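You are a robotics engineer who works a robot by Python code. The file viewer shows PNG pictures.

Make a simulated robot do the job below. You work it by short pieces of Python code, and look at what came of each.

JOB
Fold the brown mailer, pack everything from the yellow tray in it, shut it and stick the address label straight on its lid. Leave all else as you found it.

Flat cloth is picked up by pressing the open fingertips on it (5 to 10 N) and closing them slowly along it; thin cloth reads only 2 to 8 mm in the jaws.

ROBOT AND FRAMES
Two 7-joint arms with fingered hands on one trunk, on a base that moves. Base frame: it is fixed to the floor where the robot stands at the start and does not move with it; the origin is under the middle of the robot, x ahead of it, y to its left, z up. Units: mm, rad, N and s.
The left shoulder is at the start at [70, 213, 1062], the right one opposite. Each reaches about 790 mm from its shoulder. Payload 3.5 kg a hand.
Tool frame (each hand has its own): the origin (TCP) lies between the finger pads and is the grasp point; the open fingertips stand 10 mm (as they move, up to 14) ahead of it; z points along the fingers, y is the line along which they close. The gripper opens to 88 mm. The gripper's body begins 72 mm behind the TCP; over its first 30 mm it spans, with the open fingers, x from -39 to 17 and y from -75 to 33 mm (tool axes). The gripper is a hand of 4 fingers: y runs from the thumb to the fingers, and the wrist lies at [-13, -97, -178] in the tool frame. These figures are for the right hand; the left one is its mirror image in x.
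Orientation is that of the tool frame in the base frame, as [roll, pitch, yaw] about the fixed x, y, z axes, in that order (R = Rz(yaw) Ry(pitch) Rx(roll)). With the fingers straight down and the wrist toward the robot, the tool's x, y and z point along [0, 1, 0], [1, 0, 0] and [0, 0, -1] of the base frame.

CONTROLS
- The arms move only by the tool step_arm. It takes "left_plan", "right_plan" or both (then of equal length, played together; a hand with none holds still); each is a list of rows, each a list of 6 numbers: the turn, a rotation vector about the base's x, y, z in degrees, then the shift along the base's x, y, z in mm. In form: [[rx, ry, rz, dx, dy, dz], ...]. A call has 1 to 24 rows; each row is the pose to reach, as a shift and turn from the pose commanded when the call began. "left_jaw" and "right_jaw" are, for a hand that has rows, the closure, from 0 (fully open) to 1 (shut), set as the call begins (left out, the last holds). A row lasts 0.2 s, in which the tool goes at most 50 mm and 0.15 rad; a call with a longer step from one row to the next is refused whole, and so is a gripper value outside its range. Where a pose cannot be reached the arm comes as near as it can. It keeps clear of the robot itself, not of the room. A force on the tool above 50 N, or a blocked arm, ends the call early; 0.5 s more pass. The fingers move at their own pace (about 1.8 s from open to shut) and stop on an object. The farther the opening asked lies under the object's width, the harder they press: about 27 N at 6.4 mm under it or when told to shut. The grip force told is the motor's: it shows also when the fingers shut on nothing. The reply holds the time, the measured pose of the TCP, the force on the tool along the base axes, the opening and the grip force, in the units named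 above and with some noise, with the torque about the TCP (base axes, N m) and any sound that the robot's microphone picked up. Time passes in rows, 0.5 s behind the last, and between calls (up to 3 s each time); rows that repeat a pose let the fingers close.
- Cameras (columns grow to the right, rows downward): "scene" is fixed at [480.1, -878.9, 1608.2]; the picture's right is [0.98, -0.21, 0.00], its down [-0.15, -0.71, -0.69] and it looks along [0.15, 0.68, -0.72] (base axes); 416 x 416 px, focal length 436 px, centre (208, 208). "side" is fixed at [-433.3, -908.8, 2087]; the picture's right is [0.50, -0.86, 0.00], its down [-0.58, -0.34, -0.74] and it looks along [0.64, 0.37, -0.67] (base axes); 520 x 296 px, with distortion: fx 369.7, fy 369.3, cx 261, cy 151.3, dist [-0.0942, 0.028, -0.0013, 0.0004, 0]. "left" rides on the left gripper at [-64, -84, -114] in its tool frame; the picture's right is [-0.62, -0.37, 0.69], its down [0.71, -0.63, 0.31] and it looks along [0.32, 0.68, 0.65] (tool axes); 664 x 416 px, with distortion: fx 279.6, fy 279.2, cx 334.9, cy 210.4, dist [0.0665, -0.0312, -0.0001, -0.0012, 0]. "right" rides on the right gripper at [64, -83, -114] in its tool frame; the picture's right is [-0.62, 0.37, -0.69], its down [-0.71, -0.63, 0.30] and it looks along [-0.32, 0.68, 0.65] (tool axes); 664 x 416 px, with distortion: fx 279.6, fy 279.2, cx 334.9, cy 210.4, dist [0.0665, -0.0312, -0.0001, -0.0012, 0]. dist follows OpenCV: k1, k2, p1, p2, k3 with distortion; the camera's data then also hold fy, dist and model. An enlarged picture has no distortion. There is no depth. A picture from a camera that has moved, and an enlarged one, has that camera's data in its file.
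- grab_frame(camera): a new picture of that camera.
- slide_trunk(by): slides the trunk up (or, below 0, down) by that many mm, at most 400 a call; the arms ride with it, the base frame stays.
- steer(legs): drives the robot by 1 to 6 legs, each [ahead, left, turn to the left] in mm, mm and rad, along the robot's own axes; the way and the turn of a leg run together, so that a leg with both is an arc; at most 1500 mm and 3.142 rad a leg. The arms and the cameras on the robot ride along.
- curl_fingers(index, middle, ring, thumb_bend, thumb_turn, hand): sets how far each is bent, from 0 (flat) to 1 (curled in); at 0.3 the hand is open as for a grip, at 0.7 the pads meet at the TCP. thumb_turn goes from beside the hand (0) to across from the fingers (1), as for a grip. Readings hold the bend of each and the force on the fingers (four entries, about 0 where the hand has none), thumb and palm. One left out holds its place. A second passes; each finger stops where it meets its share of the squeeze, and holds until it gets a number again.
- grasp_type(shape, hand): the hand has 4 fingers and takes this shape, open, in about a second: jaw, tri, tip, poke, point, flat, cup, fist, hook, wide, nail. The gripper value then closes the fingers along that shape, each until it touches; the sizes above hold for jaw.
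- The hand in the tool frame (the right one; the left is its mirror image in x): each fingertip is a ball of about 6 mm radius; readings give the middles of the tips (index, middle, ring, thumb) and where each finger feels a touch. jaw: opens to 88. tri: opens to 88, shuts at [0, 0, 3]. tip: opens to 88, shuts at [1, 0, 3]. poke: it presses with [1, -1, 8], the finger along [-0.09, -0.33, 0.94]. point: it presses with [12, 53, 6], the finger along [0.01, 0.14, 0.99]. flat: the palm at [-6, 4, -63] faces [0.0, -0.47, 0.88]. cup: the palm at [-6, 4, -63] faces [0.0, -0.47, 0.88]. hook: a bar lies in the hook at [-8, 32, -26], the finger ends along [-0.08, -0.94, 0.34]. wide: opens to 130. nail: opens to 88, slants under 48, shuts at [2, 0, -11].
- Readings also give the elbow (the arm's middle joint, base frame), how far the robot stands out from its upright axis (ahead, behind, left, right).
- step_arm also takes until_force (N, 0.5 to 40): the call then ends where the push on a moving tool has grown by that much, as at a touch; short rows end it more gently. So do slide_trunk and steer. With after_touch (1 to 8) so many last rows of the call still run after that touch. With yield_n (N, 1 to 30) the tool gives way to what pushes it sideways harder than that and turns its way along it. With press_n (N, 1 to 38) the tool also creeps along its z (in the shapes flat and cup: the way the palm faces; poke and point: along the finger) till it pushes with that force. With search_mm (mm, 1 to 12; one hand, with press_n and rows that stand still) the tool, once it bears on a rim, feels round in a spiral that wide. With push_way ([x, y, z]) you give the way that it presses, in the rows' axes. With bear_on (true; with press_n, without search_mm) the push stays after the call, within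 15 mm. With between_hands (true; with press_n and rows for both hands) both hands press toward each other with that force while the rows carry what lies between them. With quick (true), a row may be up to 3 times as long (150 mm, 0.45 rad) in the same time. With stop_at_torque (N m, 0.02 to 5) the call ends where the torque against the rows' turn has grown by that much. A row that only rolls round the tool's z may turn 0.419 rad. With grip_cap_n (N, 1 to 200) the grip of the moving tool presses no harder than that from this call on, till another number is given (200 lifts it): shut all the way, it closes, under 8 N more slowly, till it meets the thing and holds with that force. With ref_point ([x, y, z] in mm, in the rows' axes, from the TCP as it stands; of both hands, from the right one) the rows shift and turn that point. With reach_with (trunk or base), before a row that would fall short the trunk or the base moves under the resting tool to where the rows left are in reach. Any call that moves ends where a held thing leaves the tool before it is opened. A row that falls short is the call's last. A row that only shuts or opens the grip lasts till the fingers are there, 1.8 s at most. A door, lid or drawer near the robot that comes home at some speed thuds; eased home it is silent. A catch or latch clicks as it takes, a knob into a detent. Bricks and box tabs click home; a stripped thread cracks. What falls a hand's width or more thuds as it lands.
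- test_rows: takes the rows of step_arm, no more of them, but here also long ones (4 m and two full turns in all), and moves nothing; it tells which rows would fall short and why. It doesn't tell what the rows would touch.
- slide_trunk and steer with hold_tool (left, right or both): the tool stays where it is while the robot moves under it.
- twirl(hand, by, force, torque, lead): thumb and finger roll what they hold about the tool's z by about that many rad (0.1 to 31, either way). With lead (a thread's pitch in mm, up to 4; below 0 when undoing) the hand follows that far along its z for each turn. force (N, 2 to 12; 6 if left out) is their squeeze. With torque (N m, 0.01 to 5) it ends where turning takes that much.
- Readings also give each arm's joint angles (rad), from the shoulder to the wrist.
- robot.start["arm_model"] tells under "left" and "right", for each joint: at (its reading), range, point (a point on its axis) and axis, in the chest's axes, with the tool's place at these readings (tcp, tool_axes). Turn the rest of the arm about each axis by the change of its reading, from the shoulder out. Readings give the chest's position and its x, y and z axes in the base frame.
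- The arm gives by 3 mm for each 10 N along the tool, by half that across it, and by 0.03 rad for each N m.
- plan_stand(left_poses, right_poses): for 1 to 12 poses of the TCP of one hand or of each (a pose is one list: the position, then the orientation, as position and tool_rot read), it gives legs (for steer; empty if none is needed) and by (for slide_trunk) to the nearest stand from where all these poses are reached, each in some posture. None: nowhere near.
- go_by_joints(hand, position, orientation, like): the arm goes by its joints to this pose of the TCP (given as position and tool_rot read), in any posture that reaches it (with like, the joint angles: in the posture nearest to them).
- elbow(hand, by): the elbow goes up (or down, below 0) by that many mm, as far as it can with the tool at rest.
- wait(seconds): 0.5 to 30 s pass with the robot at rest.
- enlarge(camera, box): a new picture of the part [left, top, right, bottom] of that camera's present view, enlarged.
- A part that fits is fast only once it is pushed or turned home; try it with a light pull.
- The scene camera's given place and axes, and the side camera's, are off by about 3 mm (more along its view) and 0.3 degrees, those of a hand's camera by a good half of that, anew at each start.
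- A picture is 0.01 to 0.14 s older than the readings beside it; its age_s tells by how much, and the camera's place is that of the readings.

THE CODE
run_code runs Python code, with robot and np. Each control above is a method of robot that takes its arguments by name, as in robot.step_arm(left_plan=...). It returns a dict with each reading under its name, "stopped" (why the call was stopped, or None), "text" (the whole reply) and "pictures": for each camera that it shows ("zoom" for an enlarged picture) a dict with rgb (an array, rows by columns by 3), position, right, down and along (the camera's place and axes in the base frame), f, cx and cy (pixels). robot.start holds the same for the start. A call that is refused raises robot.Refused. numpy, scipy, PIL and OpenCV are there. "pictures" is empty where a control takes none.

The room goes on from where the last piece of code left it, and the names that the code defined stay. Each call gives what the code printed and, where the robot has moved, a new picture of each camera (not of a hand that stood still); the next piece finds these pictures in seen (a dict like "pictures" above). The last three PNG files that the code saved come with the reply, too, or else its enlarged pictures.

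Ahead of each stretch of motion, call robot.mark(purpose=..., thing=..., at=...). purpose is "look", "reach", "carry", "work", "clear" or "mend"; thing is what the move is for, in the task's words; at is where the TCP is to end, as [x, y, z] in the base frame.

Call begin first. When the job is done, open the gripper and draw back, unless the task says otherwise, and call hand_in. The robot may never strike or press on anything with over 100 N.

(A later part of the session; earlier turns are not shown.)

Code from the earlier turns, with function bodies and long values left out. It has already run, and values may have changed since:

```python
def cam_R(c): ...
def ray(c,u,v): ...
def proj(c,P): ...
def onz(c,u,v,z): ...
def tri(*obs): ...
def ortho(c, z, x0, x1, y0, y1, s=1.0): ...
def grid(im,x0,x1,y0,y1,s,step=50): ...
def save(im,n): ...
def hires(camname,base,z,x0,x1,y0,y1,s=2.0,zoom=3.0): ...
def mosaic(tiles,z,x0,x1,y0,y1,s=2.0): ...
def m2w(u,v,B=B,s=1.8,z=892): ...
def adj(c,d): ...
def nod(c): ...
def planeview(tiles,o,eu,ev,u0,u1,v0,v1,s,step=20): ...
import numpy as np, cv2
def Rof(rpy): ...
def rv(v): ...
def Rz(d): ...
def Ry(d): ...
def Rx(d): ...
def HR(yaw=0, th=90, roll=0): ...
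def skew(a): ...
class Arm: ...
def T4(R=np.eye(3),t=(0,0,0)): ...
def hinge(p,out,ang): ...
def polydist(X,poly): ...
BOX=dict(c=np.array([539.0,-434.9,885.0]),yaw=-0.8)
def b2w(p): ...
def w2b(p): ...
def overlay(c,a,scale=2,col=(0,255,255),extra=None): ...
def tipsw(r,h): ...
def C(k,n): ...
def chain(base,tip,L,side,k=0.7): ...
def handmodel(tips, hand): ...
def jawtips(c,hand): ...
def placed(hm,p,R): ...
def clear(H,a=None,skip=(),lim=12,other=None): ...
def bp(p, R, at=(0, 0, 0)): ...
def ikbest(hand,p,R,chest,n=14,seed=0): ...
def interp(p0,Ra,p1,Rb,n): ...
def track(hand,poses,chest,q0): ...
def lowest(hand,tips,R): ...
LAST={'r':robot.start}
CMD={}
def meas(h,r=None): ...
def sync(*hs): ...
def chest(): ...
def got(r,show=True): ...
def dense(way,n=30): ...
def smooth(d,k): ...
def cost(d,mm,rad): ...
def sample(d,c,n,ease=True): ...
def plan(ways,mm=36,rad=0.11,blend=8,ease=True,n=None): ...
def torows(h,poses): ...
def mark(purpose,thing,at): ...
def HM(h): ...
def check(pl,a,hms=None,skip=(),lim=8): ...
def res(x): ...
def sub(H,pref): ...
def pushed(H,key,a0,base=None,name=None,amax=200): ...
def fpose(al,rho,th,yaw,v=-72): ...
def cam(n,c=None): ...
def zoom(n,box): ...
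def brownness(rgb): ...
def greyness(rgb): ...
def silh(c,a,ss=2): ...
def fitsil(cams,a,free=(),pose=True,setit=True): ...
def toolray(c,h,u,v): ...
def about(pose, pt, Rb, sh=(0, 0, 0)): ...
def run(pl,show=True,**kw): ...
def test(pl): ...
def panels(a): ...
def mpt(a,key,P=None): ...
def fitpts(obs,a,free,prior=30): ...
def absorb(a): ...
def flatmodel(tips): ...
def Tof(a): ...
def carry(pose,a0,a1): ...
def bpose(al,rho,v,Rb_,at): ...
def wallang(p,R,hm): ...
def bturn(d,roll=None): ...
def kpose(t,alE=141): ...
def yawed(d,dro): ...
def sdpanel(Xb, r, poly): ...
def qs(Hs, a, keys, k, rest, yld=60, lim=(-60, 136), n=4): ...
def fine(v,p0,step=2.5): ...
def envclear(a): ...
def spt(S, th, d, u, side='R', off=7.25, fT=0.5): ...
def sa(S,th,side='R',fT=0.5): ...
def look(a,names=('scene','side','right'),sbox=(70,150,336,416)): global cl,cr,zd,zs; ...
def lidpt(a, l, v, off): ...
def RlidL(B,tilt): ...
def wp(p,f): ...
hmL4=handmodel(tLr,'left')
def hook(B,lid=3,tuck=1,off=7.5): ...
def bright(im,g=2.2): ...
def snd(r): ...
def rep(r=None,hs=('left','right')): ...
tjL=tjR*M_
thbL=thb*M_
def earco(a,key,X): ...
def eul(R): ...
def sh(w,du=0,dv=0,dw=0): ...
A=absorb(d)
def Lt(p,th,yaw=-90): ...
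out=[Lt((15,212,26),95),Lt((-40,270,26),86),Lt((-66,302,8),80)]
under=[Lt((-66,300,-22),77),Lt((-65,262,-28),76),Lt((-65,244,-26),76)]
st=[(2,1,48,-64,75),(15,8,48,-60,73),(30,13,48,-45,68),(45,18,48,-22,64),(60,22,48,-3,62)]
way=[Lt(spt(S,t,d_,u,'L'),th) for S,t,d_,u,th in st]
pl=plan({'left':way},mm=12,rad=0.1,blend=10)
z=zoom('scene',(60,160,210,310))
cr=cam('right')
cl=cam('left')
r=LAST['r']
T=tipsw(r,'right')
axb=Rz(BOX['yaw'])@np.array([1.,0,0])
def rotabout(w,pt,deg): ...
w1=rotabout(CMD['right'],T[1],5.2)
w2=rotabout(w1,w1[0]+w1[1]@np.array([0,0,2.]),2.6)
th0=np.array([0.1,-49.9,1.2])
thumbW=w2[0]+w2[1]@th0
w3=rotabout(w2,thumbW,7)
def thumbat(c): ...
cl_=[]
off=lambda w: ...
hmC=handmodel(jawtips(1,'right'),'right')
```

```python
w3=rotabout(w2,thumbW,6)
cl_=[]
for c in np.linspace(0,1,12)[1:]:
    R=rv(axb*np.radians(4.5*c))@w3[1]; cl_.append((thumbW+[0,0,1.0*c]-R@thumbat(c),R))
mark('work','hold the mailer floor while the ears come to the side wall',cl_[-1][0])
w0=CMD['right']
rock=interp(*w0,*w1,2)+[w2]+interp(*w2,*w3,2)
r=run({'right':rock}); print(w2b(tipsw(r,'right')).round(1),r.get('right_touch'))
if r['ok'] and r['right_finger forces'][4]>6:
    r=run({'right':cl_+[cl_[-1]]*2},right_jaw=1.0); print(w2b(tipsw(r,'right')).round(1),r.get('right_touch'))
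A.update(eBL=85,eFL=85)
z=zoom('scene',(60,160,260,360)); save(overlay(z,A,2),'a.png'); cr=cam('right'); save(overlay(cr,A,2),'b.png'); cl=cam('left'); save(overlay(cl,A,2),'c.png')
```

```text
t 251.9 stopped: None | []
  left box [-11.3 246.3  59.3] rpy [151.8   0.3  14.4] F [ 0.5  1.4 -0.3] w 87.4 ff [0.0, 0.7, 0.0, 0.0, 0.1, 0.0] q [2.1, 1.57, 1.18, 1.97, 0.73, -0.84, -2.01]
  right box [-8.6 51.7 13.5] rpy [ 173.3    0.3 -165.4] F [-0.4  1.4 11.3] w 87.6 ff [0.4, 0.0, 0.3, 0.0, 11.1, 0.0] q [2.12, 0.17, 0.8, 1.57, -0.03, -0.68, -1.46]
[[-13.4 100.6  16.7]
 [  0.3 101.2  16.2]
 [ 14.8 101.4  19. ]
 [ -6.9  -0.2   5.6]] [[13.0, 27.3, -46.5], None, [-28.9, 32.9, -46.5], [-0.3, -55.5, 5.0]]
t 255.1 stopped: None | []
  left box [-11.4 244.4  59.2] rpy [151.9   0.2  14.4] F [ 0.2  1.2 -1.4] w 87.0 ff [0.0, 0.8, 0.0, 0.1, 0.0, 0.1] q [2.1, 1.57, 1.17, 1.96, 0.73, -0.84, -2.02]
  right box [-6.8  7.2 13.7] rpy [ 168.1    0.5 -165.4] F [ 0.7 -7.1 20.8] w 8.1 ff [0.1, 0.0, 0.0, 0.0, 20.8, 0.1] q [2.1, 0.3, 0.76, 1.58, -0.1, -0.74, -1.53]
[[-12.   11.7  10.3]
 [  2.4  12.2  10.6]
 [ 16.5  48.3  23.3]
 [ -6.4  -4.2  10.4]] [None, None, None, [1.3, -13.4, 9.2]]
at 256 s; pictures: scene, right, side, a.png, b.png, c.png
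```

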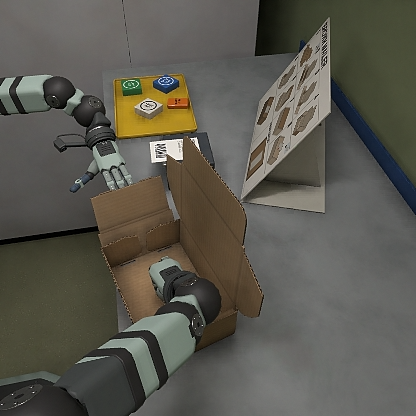

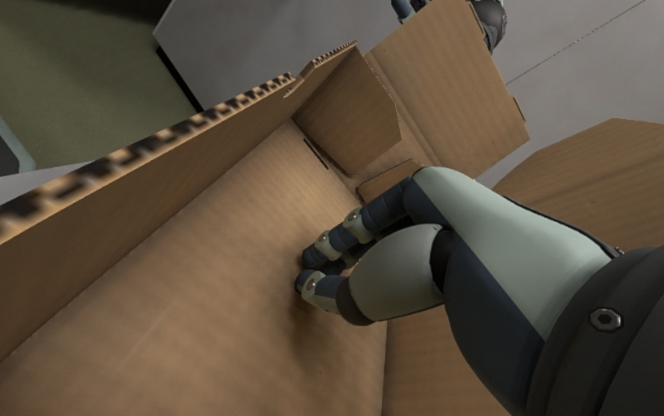

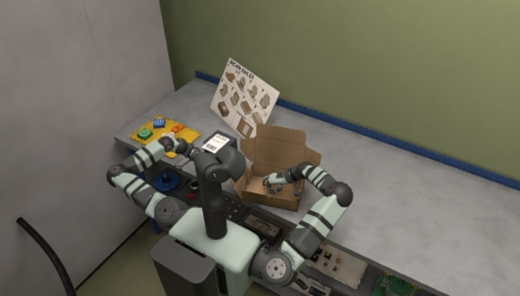

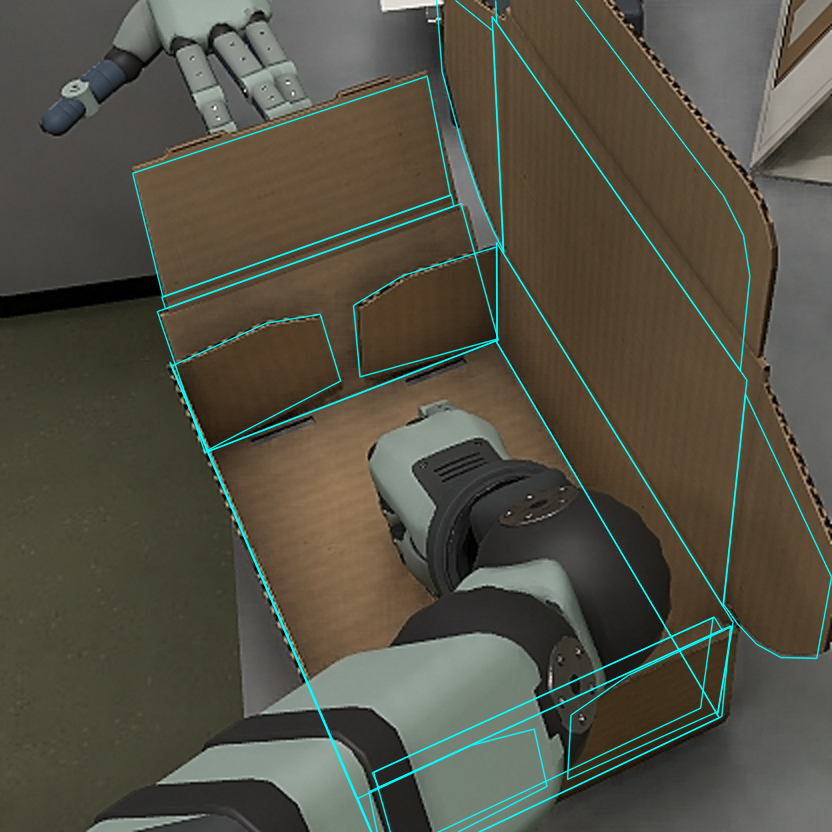

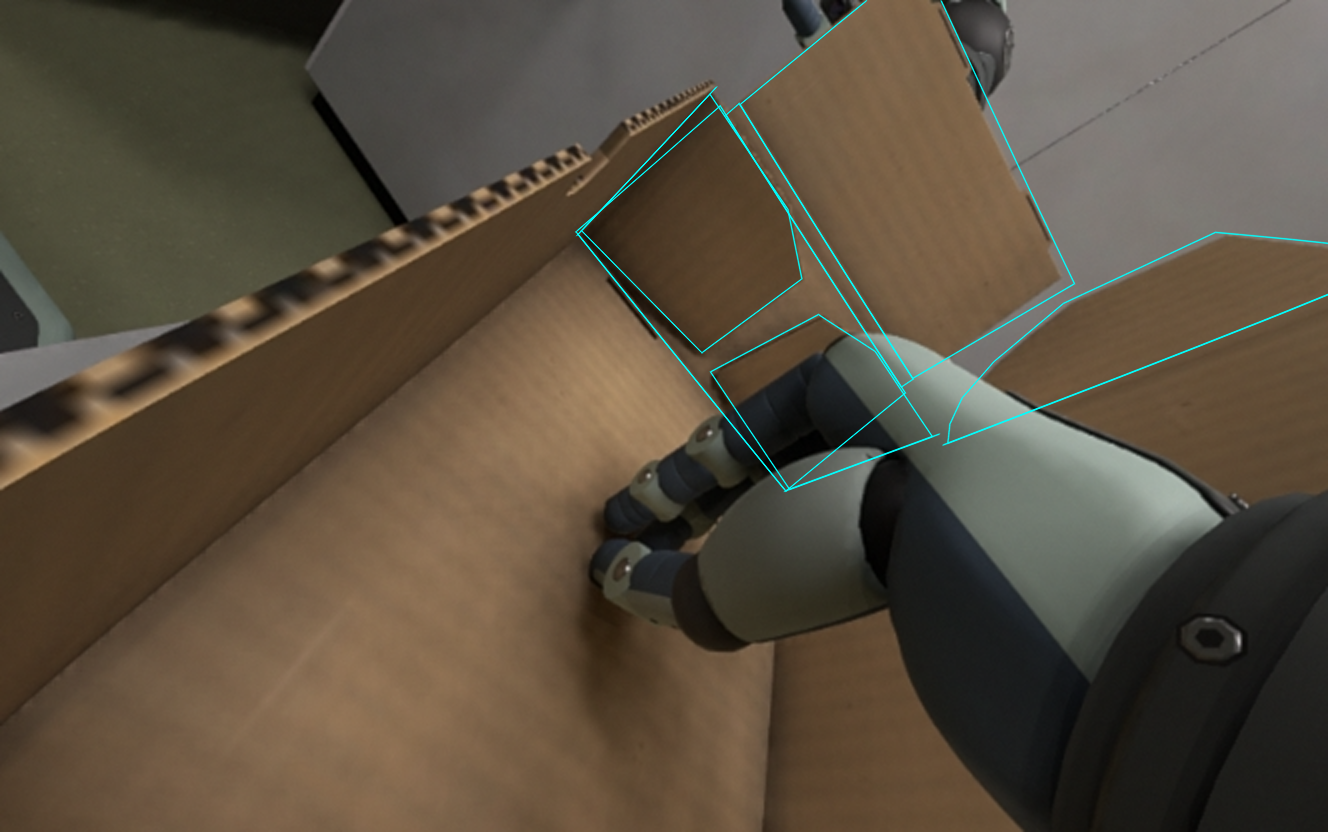

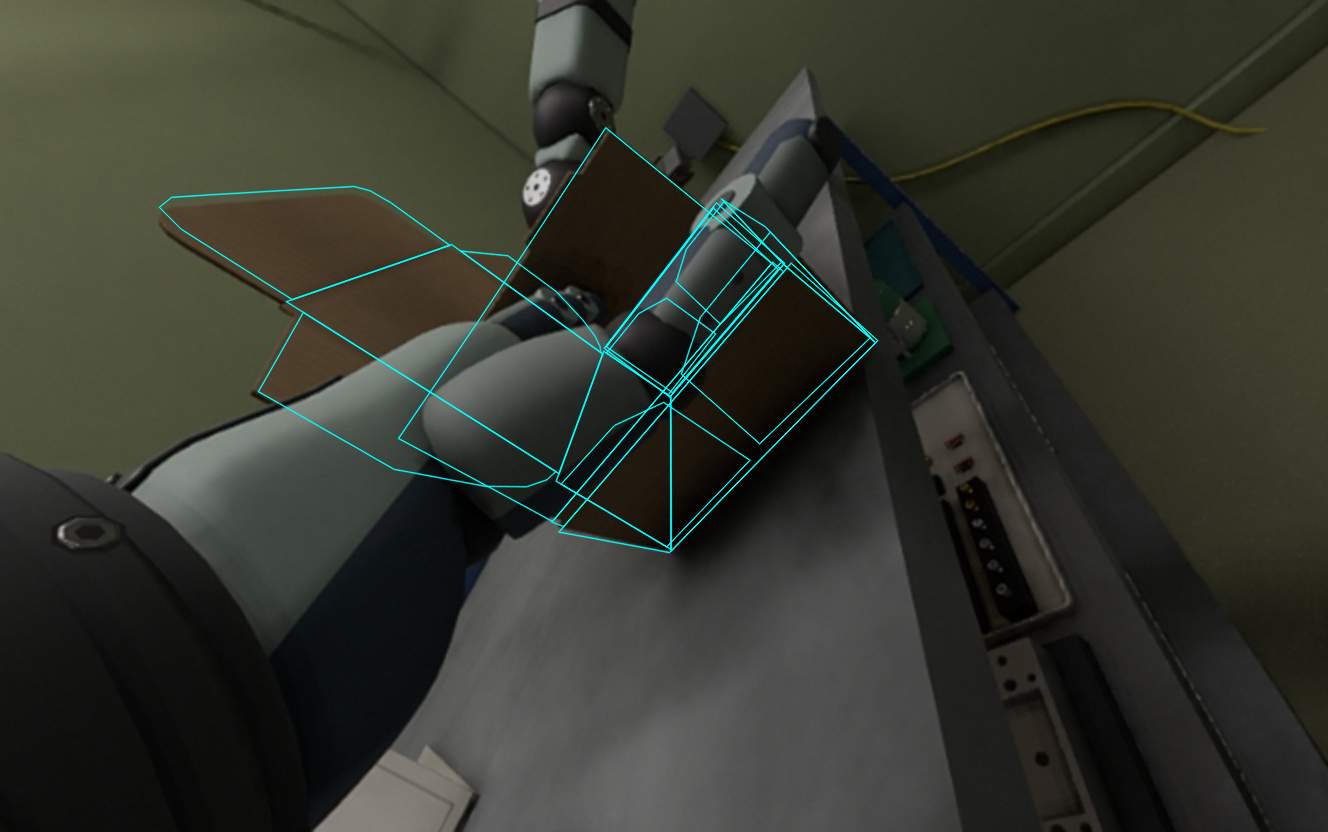

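```python
g=robot.grab_frame(camera='scene'); print([k for k in g.keys()])
print(g.get('right_fingertips'),g.get('right_bend'),g.get('right_finger forces'),g.get('right_ft_force'))
print(LAST['r']['right_bend'])
z=zoom('side',[230,150,330,220]); save(cv2.resize(z['rgb'],None,fx=2,fy=2),'a.png')
```

```text
['stopped', 'text', 'taken', 'pictures']
None None None None
[0.69, 0.7, 0.38, 0.62, 1.0]
at 256 s; pictures: a.png
```

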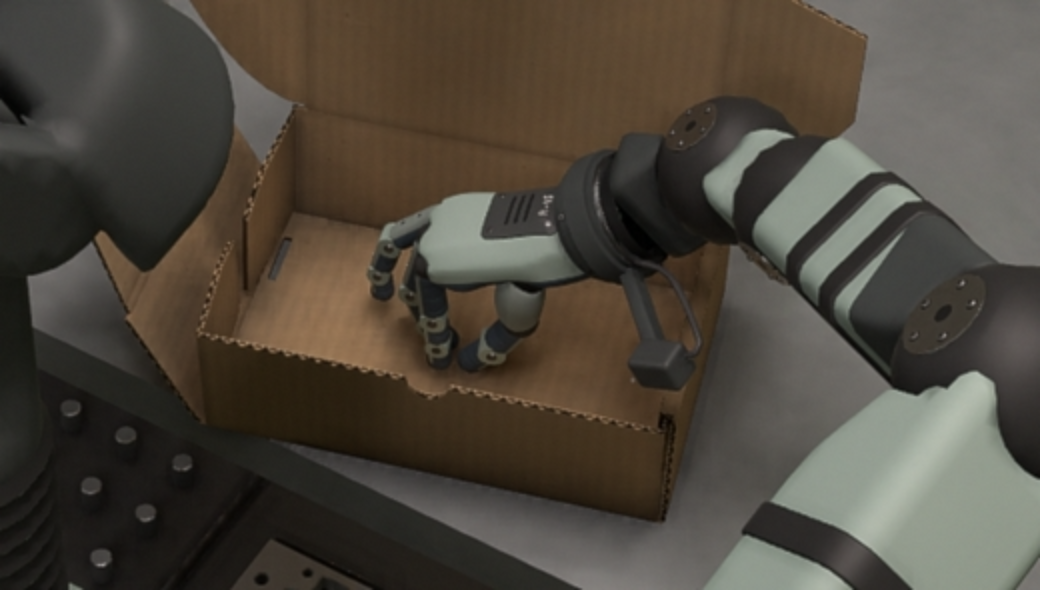

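```python
def Lj(S,t,d_,th,u=0): return bp(spt(S,t,d_,u,'L'),HR(-90,th),tjL)
w=Lj(78,28,45,59)
pl=plan({'left':[w]},n=13,ease=False,blend=0)
print(w2b(w[0]).round(1),clear(placed(hmL4,*w),dict(A,**sa(78,28,'L')),(),20,placed(HM('right'),*meas('right'))))
print([round(float(np.linalg.norm(jawtips(0.45,'left')[1]-tjL)),1)])
if test(pl):
    mark('work','left side wall of the mailer',w[0])
    r=run(pl,left_jaw=0.45)
print(w2b(tipsw(r,'left')).round(1),r.get('left_touch'),r['left_bend'],r['right_bend'])
A.update(sa(78,28,'L'))
z=zoom('scene',(60,160,260,360)); save(overlay(z,A,2),'a.png'); cr=cam('right'); save(overlay(cr,A,2),'b.png'); cl=cam('left'); save(overlay(cl,A,2),'c.png')
```

```text
[ -9.5 155.1 111.7] {'IL': ('middle3', -1.3)}
[0.6]
test: every row is in reach
t 259.4 stopped: None | []
  left box [ -8.2 157.1 110.9] rpy [149.1   0.2  14.5] F [0.5 0.9 0.5] w 48.1 ff [0.1, 0.8, 0.1, 0.1, 0.1, 0.0] q [2.11, 1.39, 1.21, 2.06, 0.47, -0.68, -1.67]
  right box [-7.8 11.  10. ] rpy [ 167.5    0.2 -165.4] F [ 1.6  1.3 13.5] w 0.0 ff [0.0, 0.0, 0.0, 0.0, 0.0, 0.1] q [2.08, 0.3, 0.76, 1.59, -0.11, -0.74, -1.54]
[[-13.  129.5 124.5]
 [  0.8 129.6 123.4]
 [ 15.  130.6 126.2]
 [ -8.  181.9  93.6]] [None, [9.4, 45.5, -2.9], None, None] [0.48, 0.48, 0.48, 0.48, 1.0] [0.71, 0.72, 0.7, 0.75, 1.0]
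at 259 s; pictures: scene, right, left, side, a.png, b.png, c.png
```

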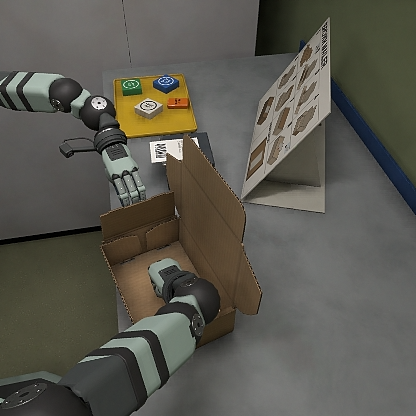

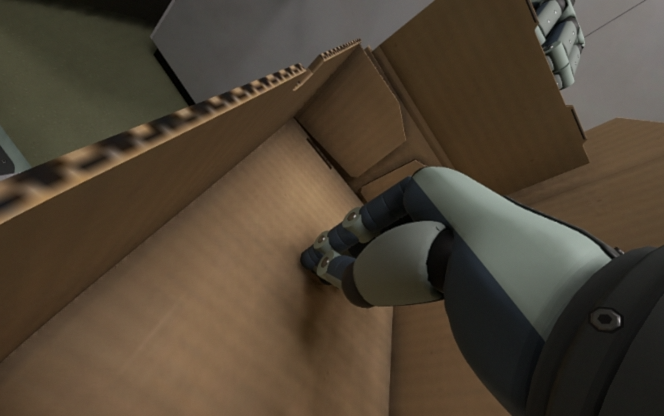

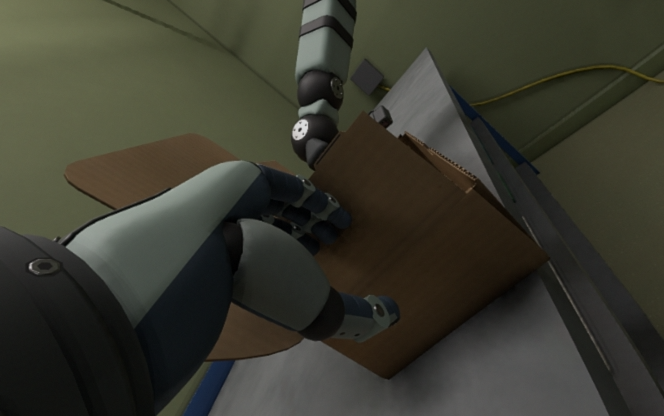

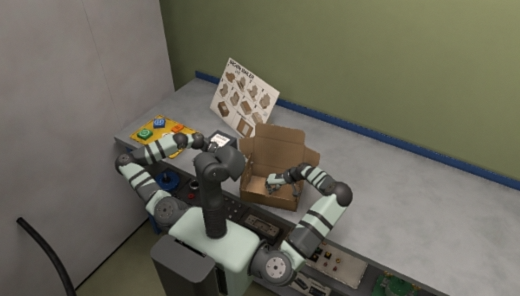

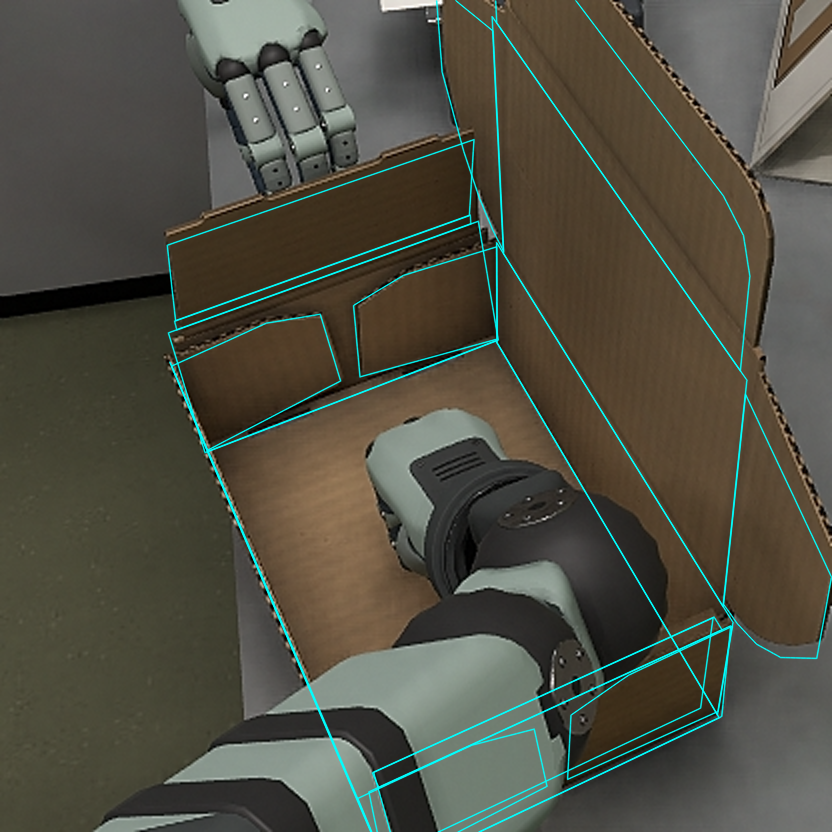

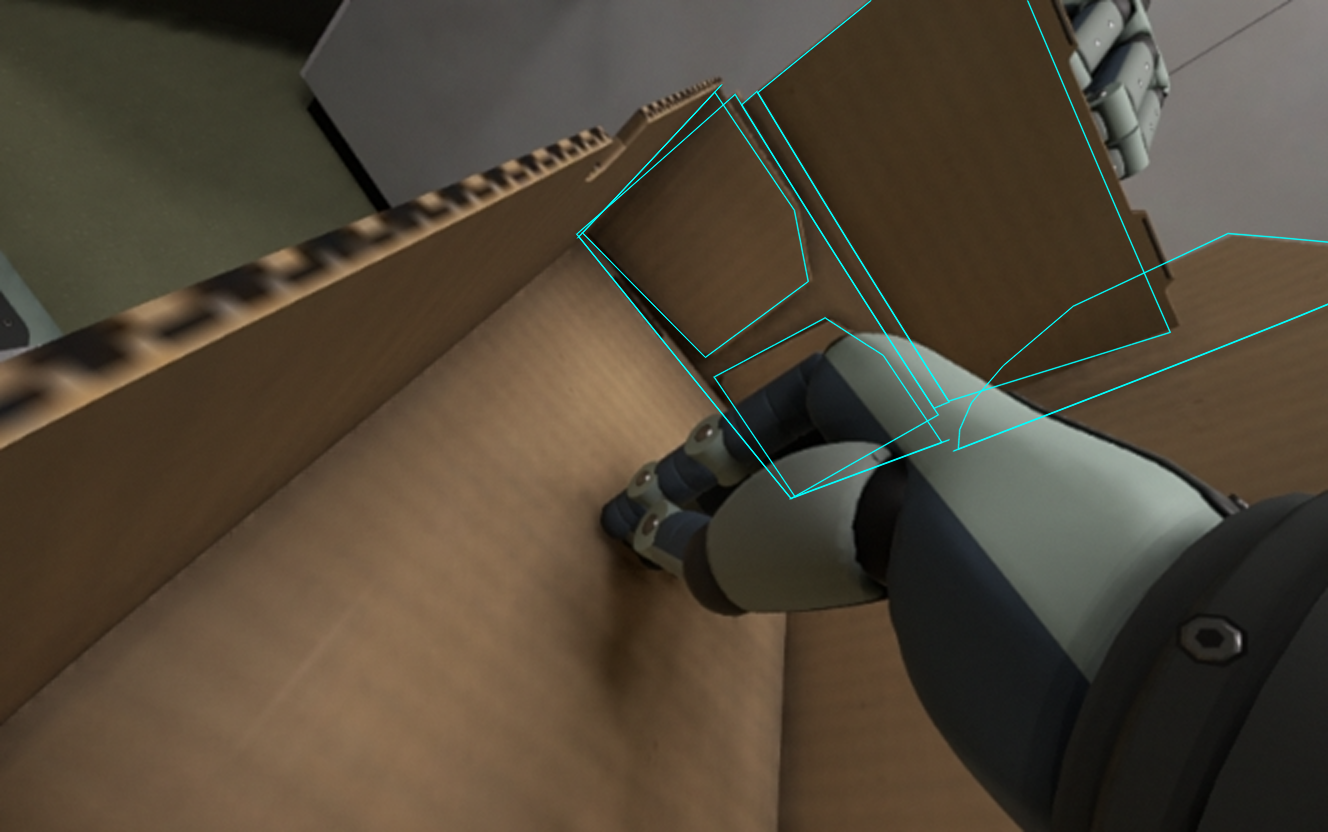

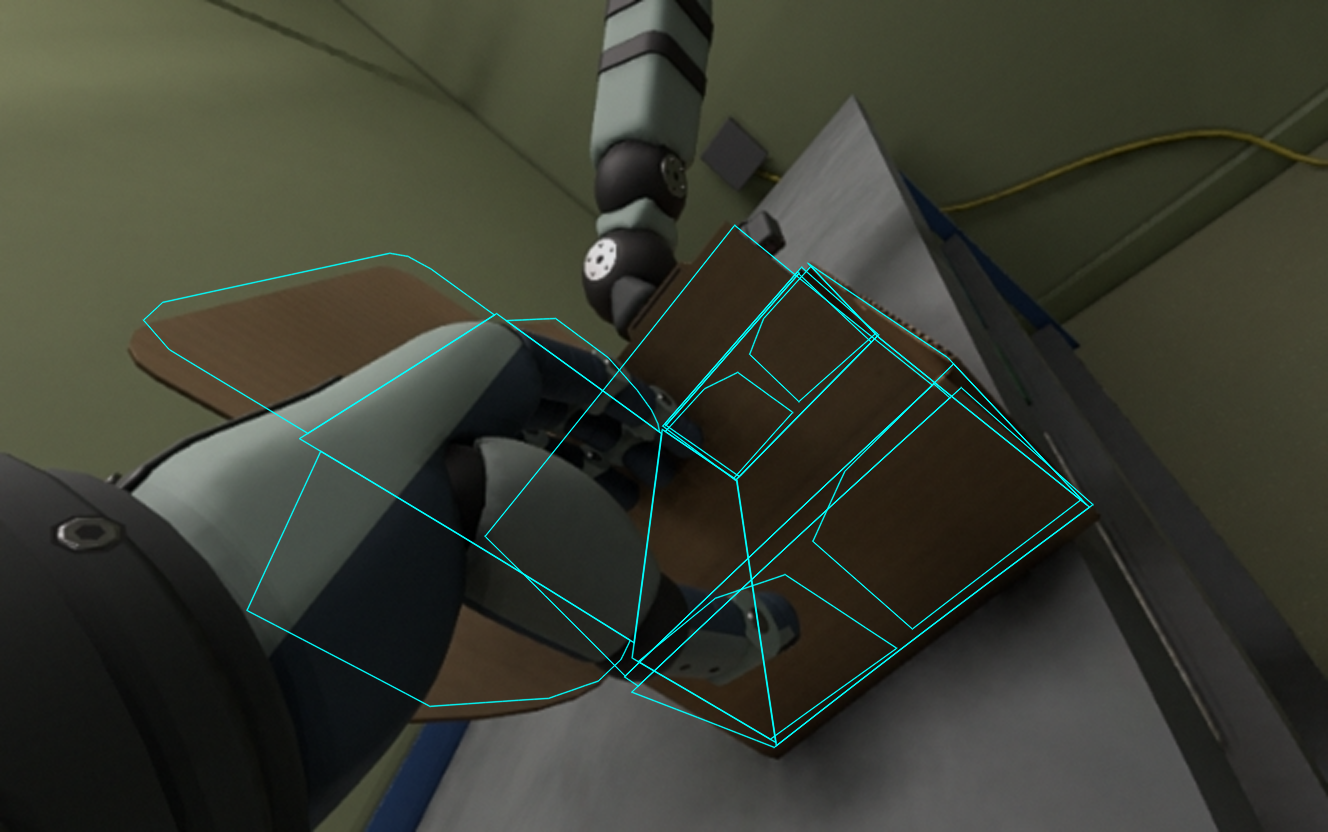

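```python
d=fitpts([(cl,2,(777,756),('SL',1)),(cl,2,(1097,513),('SL',0)),(z,2,(166,234),('IL',3)),(z,2,(472,133),('IL',2)),(cr,2,(1178,326),('IL',2)),(cr,2,(740,92),('SL',3)),(cl,2,(737,226),('IL',3)),(z,2,(725,714),('base',1)),(z,2,(204,445),('base',3)),(cr,2,(585,233),('base',3))],A,['tu','tv','rz','SL','IL'])
A=absorb(d)
hmRn=HM('right')
seq=[(86,32,50,59),(90,38,51,60),(90,50,49,62),(90,64,46,64),(90,76,44,66)]
for S,t,d_,th in seq:
    w=Lj(S,t,d_,th); H=placed(hmL4,*w)
    print(S,t,w2b(w[0]).round(0),'thumb',w2b(w[0]+w[1]@thbL).round(0),clear(H,dict(A,eBL=90,eFL=90,**sa(S,t,'L')),(),15,placed(hmRn,*meas('right'))))
def Lt_(v,h,th,u=-9): return bp((u,v,h),HR(-90,th),thbL)
for v,h,th in [(125.8,66,71),(125.8,65,80),(125.8,63.5,90),(125.8,62,99)]:
    w=Lt_(v,h,th); H=placed(hmL4,*w); tip=w2b(w[0]+w[1]@tjL)
    best=min(range(70,170,2),key=lambda t:abs(clear(H,dict(A,**sa(90,t,'L')),(),1e3)['IL'][1])+ (0 if t>np.degrees(np.arctan2(112-tip[1],tip[2]-78)) else 100))
    print(th,w2b(w[0]).round(0),'tip',tip.round(0),'theta',best,clear(H,dict(A,eBL=90,eFL=90,**sa(90,best,'L')),(),12,placed(hmRn,*meas('right'))),clear(placed(hmRn,*meas('right')),dict(A,**sa(90,best,'L')),('base','table'),15))
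```

```text
{'tu': 0.2, 'tv': 3.5, 'rz': -0.2, 'SL': 82.0, 'IL': 6.0}
res mm [1.5, 0.7, 1.0, 0.6, 1.3, 1.2, 2.9, 4.6, 1.0, 1.2]
BOX {'c': array([ 506.4, -421.1,  881. ]), 'yaw': np.float64(14.368723910351815)}
86 32 [-10. 132. 115.] thumb [ -9. 156.  97.] {'IL': ('middle3', -1.2)}
90 38 [-10. 117. 113.] thumb [ -9. 142.  95.] {'IL': ('middle3', -1.0)}
90 50 [-10. 110. 106.] thumb [ -9. 136.  89.] {'IL': ('middle3', -0.8)}
90 64 [ -9. 104.  96.] thumb [ -9. 131.  80.] {'SL': ('thumb3', 9.1), 'TL': ('thumb3', 9.1), 'IL': ('middle3', -0.5)}
90 76 [-10. 101.  88.] thumb [ -9. 128.  73.] {'eFL': ('thumb3', 10.4), 'SL': ('thumb3', 6.1), 'TL': ('thumb3', 6.5), 'IL': ('middle3', -0.3)}
71 [-10.  98.  79.] tip [ 0. 68. 86.] theta 90 {'eFL': ('thumb3', 5.9), 'SL': ('thumb3', 3.9), 'TL': ('thumb3', 6.9), 'IL': ('middle3', -0.7), 'other': ('middle3', 'middle1', 33.3)} {'F': ('cam', 12.6), 'IL': ('middle1', 10.4), 'SR': ('cam', 12.2), 'TR': ('cam', 11.4), 'IR': ('cam', 11.4)}
80 [-9. 96. 73.] tip [ 0. 66. 76.] theta 102 {'eFL': ('thumb3', 5.8), 'SL': ('thumb3', 3.9), 'TL': ('thumb3', 6.5), 'IL': ('middle3', -0.6), 'other': ('middle2', 'middle1', 27.3)} {'F': ('cam', 12.6), 'IL': ('ring1', 8.3), 'SR': ('cam', 12.2), 'TR': ('cam', 11.4), 'IR': ('cam', 11.4)}
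90 [-10.  95.  67.] tip [ 0. 65. 64.] theta 116 {'eFL': ('thumb3', 5.6), 'SL': ('thumb3', 3.9), 'TL': ('thumb3', 5.3), 'IL': ('middle3', 0.4), 'other': ('middle2', 'middle1', 22.5)} {'F': ('cam', 12.6), 'IL': ('ring1', 8.1), 'SR': ('cam', 12.2), 'TR': ('cam', 11.4), 'IR': ('cam', 11.4)}
99 [-9. 95. 60.] tip [ 0. 65. 53.] theta 126 {'eFL': ('thumb3', 5.4), 'SL': ('thumb3', 3.6), 'TL': ('thumb3', 3.6), 'IL': ('middle3', -0.4), 'other': ('middle1', 'middle1', 16.7)} {'F': ('cam', 12.6), 'SR': ('cam', 12.2), 'TR': ('cam', 11.4), 'IR': ('cam', 11.4)}
at 259 s; pictures: none, as the robot has not moved
```

```python
way=[Lj(*s) for s in seq]+[Lt_(v,h,th) for v,h,th in [(125.8,66,71),(125.8,65,80),(125.8,63.5,90),(125.8,62,99)]]
pl=plan({'left':way},mm=7.5,rad=0.075,blend=8); print(len(pl['left']))
if test(pl):
    mark('work','left inner panel of the mailer',way[-1][0])
    r=run(pl,until_force=9)
print(w2b(tipsw(r,'left')).round(1),r.get('left_touch'))
A.update(sa(90,126,'L'),eBL=90,eFL=90)
z=zoom('scene',(60,160,260,360)); save(overlay(z,A,2),'a.png'); cr=cam('right'); save(overlay(cr,A,2),'b.png'); cl=cam('left'); save(overlay(cl,A,2),'c.png')
```

```text
17
test: every row is in reach
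t 264.2 stopped: None | []
  left box [-10.6  96.2  61.3] rpy [-171.    -0.1   14.4] F [-0.3 -1.7  2.2] w 48.5 ff [0.0, 2.4, 0.0, 0.1, 0.1, 0.0] q [2.24, 0.75, 1.16, 1.94, 0.91, -0.49, -1.51]
  right box [-8.4  7.1 10. ] rpy [ 167.5    0.2 -165.3] F [ 2.5  3.1 13.3] w 0.0 ff [0.0, 0.0, 0.0, 0.0, 0.1, 0.0] q [2.08, 0.3, 0.76, 1.59, -0.11, -0.73, -1.54]
[[-15.4  66.3  54. ]
 [ -1.3  65.8  53.2]
 [ 12.6  66.   56.2]
 [-10.4 126.3  63.9]] [None, [8.8, 30.1, 10.7], None, None]
at 264 s; pictures: scene, left, side, a.png, b.png, c.png
```

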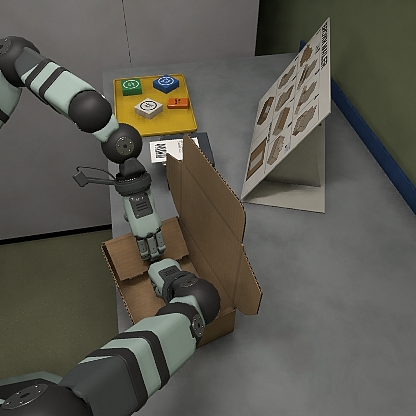

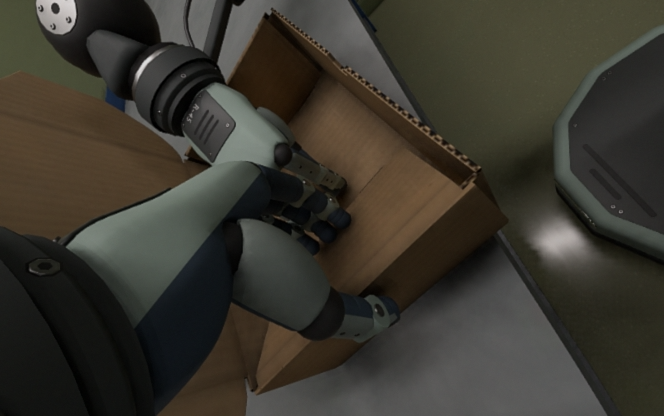

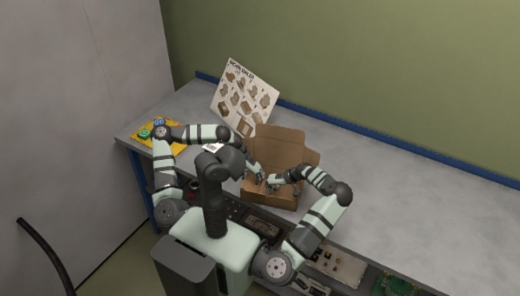

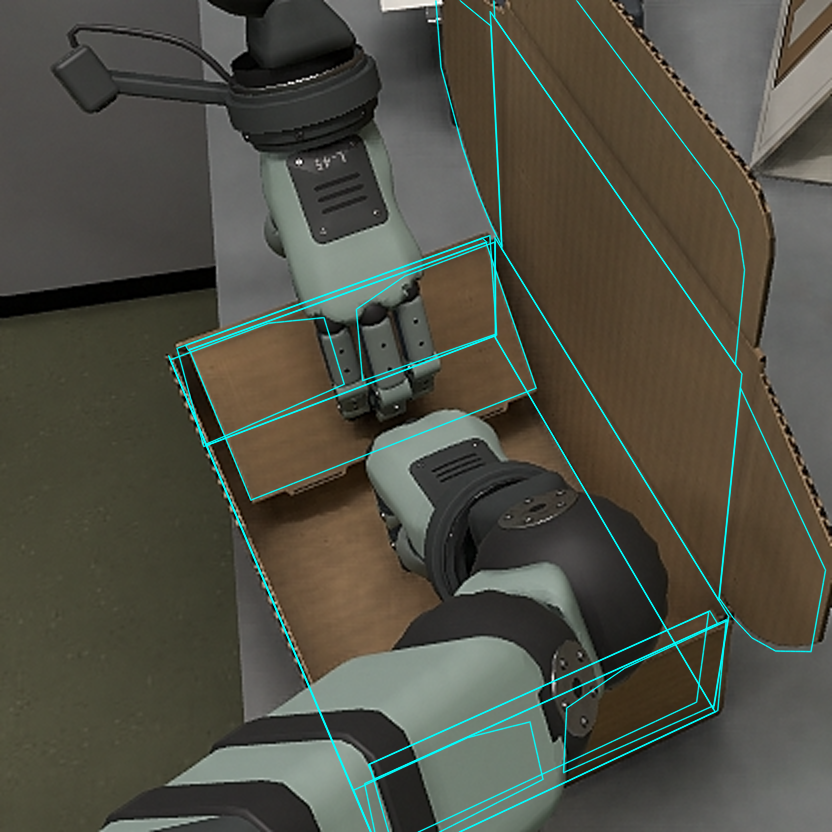

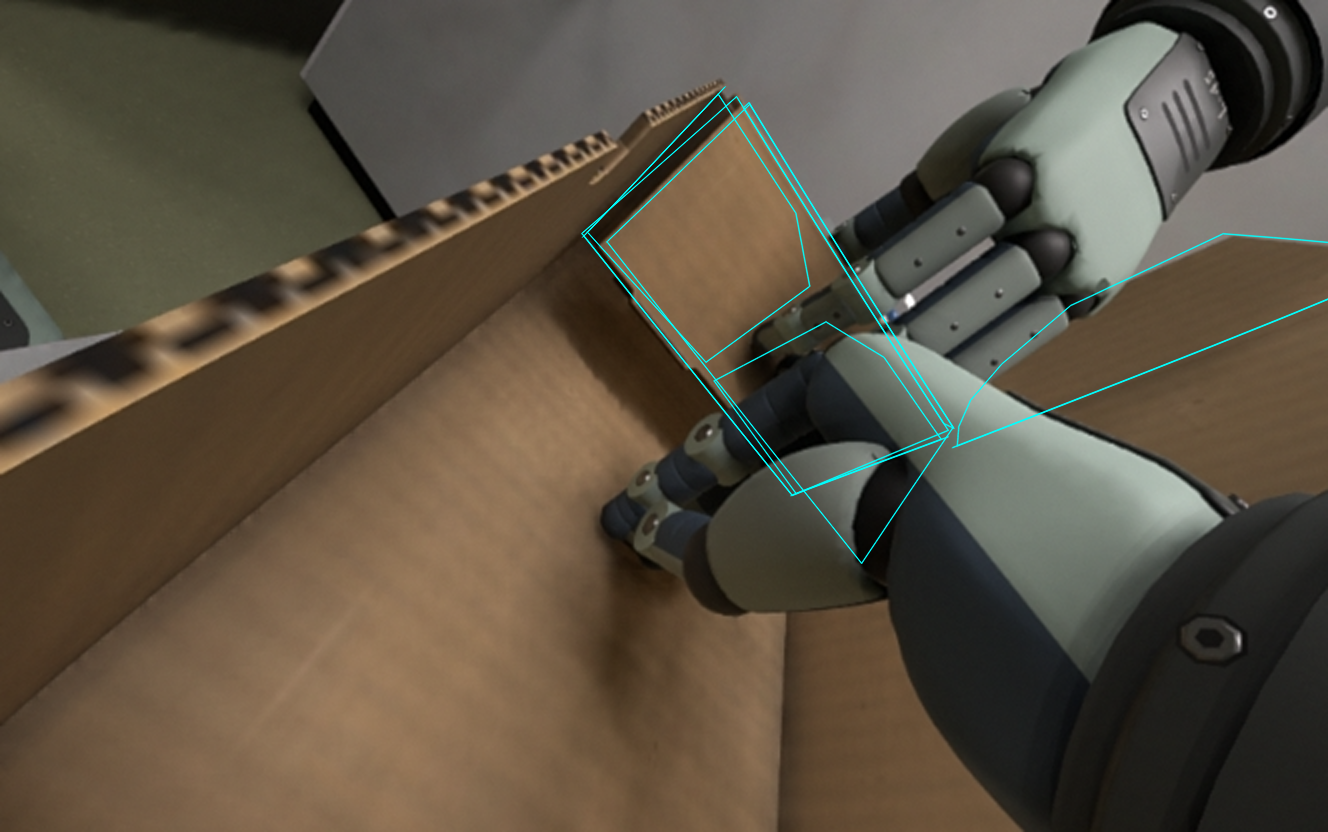

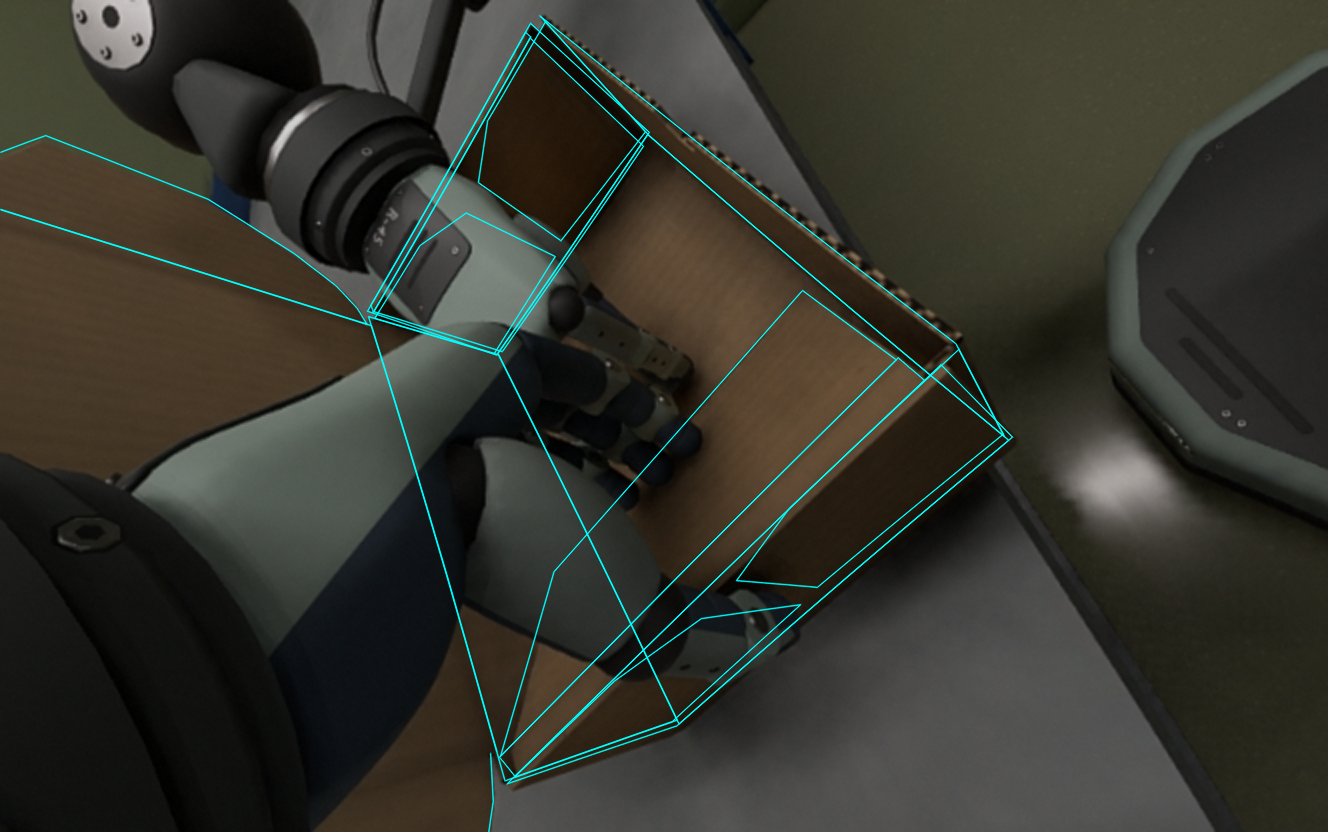

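```python
def Lc(v,h,th,u=-9): return bp((u,v,h),HR(-90,th))
rows=[Lc(99,54,98),Lc(103.5,45,96.5),Lc(107,36,95),Lc(107.5,27,93.5),Lc(107.5,21,92.5),Lc(107.5,18,92)]
hm72=handmodel(jawtips(0.72,'left'),'left')
print(clear(placed(hm72,*rows[-1]),dict(A,**sa(90,165,'L')),(),10))
if test({'left':rows}):
    mark('work','left inner panel of the mailer',Lc(114.5,18,92)[0])
    r=run({'left':rows},left_jaw=0.72); print(w2b(tipsw(r,'left')).round(1),r.get('left_touch'))
    if r['ok'] and max(r['left_finger forces'])<15:
        r=run({'left':[Lc(110,18,92),Lc(113,18,92)]+[Lc(114.3,18,92)]*6},left_jaw=1.0); print(w2b(tipsw(r,'left')).round(1),r.get('left_touch'),snd(r))
A.update(sa(90,180,'L'))
z=zoom('scene',(60,160,260,360)); save(overlay(z,A,2),'a.png'); cr=cam('right'); save(overlay(cr,A,2),'b.png'); save(cv2.resize(cr['rgb'][20:260,220:520],None,fx=4,fy=4,interpolation=cv2.INTER_CUBIC),'c.png')
```

```text
{'base': ('middle3', 8.4), 'eFL': ('thumb3', 3.2), 'SL': ('thumb3', 1.7), 'TL': ('thumb1', 3.0), 'IL': ('index3', -2.5)}
test: every row is in reach
t 265.9 stopped: None | []
  left box [ -9.5 107.7  20.2] rpy [-178.4   -0.1   14.4] F [ 0.6 -1.9  7.9] w 29.0 ff [6.2, 2.0, 0.2, 0.1, 4.8, 0.1] q [2.12, 0.91, 1.14, 2.02, 0.79, -0.39, -1.6]
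  right box [-8.4  7.  10. ] rpy [ 167.4    0.5 -165.3] F [ 2.7  3.4 13.5] w 0.0 ff [0.0, 0.1, 0.0, 0.1, 0.0, 0.0] q [2.08, 0.3, 0.76, 1.59, -0.11, -0.73, -1.54]
[[-14.2  86.9  16.9]
 [ -0.2  86.4  16. ]
 [ 13.9  86.6  19.8]
 [ -9.5 124.6  18.4]] [[-4.9, 17.3, 4.0], [9.1, 17.0, 4.7], None, [-0.1, -12.0, 0.5]]
t 268.0 stopped: None | []
  left box [ -9.7 117.1  17.7] rpy [-178.1    0.1   14.6] F [0.5 2.4 4. ] w 15.0 ff [10.5, 3.5, 0.1, 0.1, 16.8, 0.0] q [2.12, 0.92, 1.13, 2.03, 0.8, -0.39, -1.61]
  right box [-7.4  8.1  9.6] rpy [ 167.6    0.3 -165.3] F [ 0.7  0.7 12.8] w 0.0 ff [0.0, 0.1, 0.0, 0.0, 0.0, 0.0] q [2.08, 0.3, 0.76, 1.59, -0.11, -0.74, -1.54]
[[-16.  106.5  15.4]
 [ -0.3 106.4  16.3]
 [ 13.  103.3  18.2]
 [-10.5 123.6  18.5]] [[-6.4, 7.4, 1.9], [8.7, 6.3, 1.3], None, [0.2, -2.9, -0.4]] []
at 268 s; pictures: scene, left, side, a.png, b.png, c.png
```

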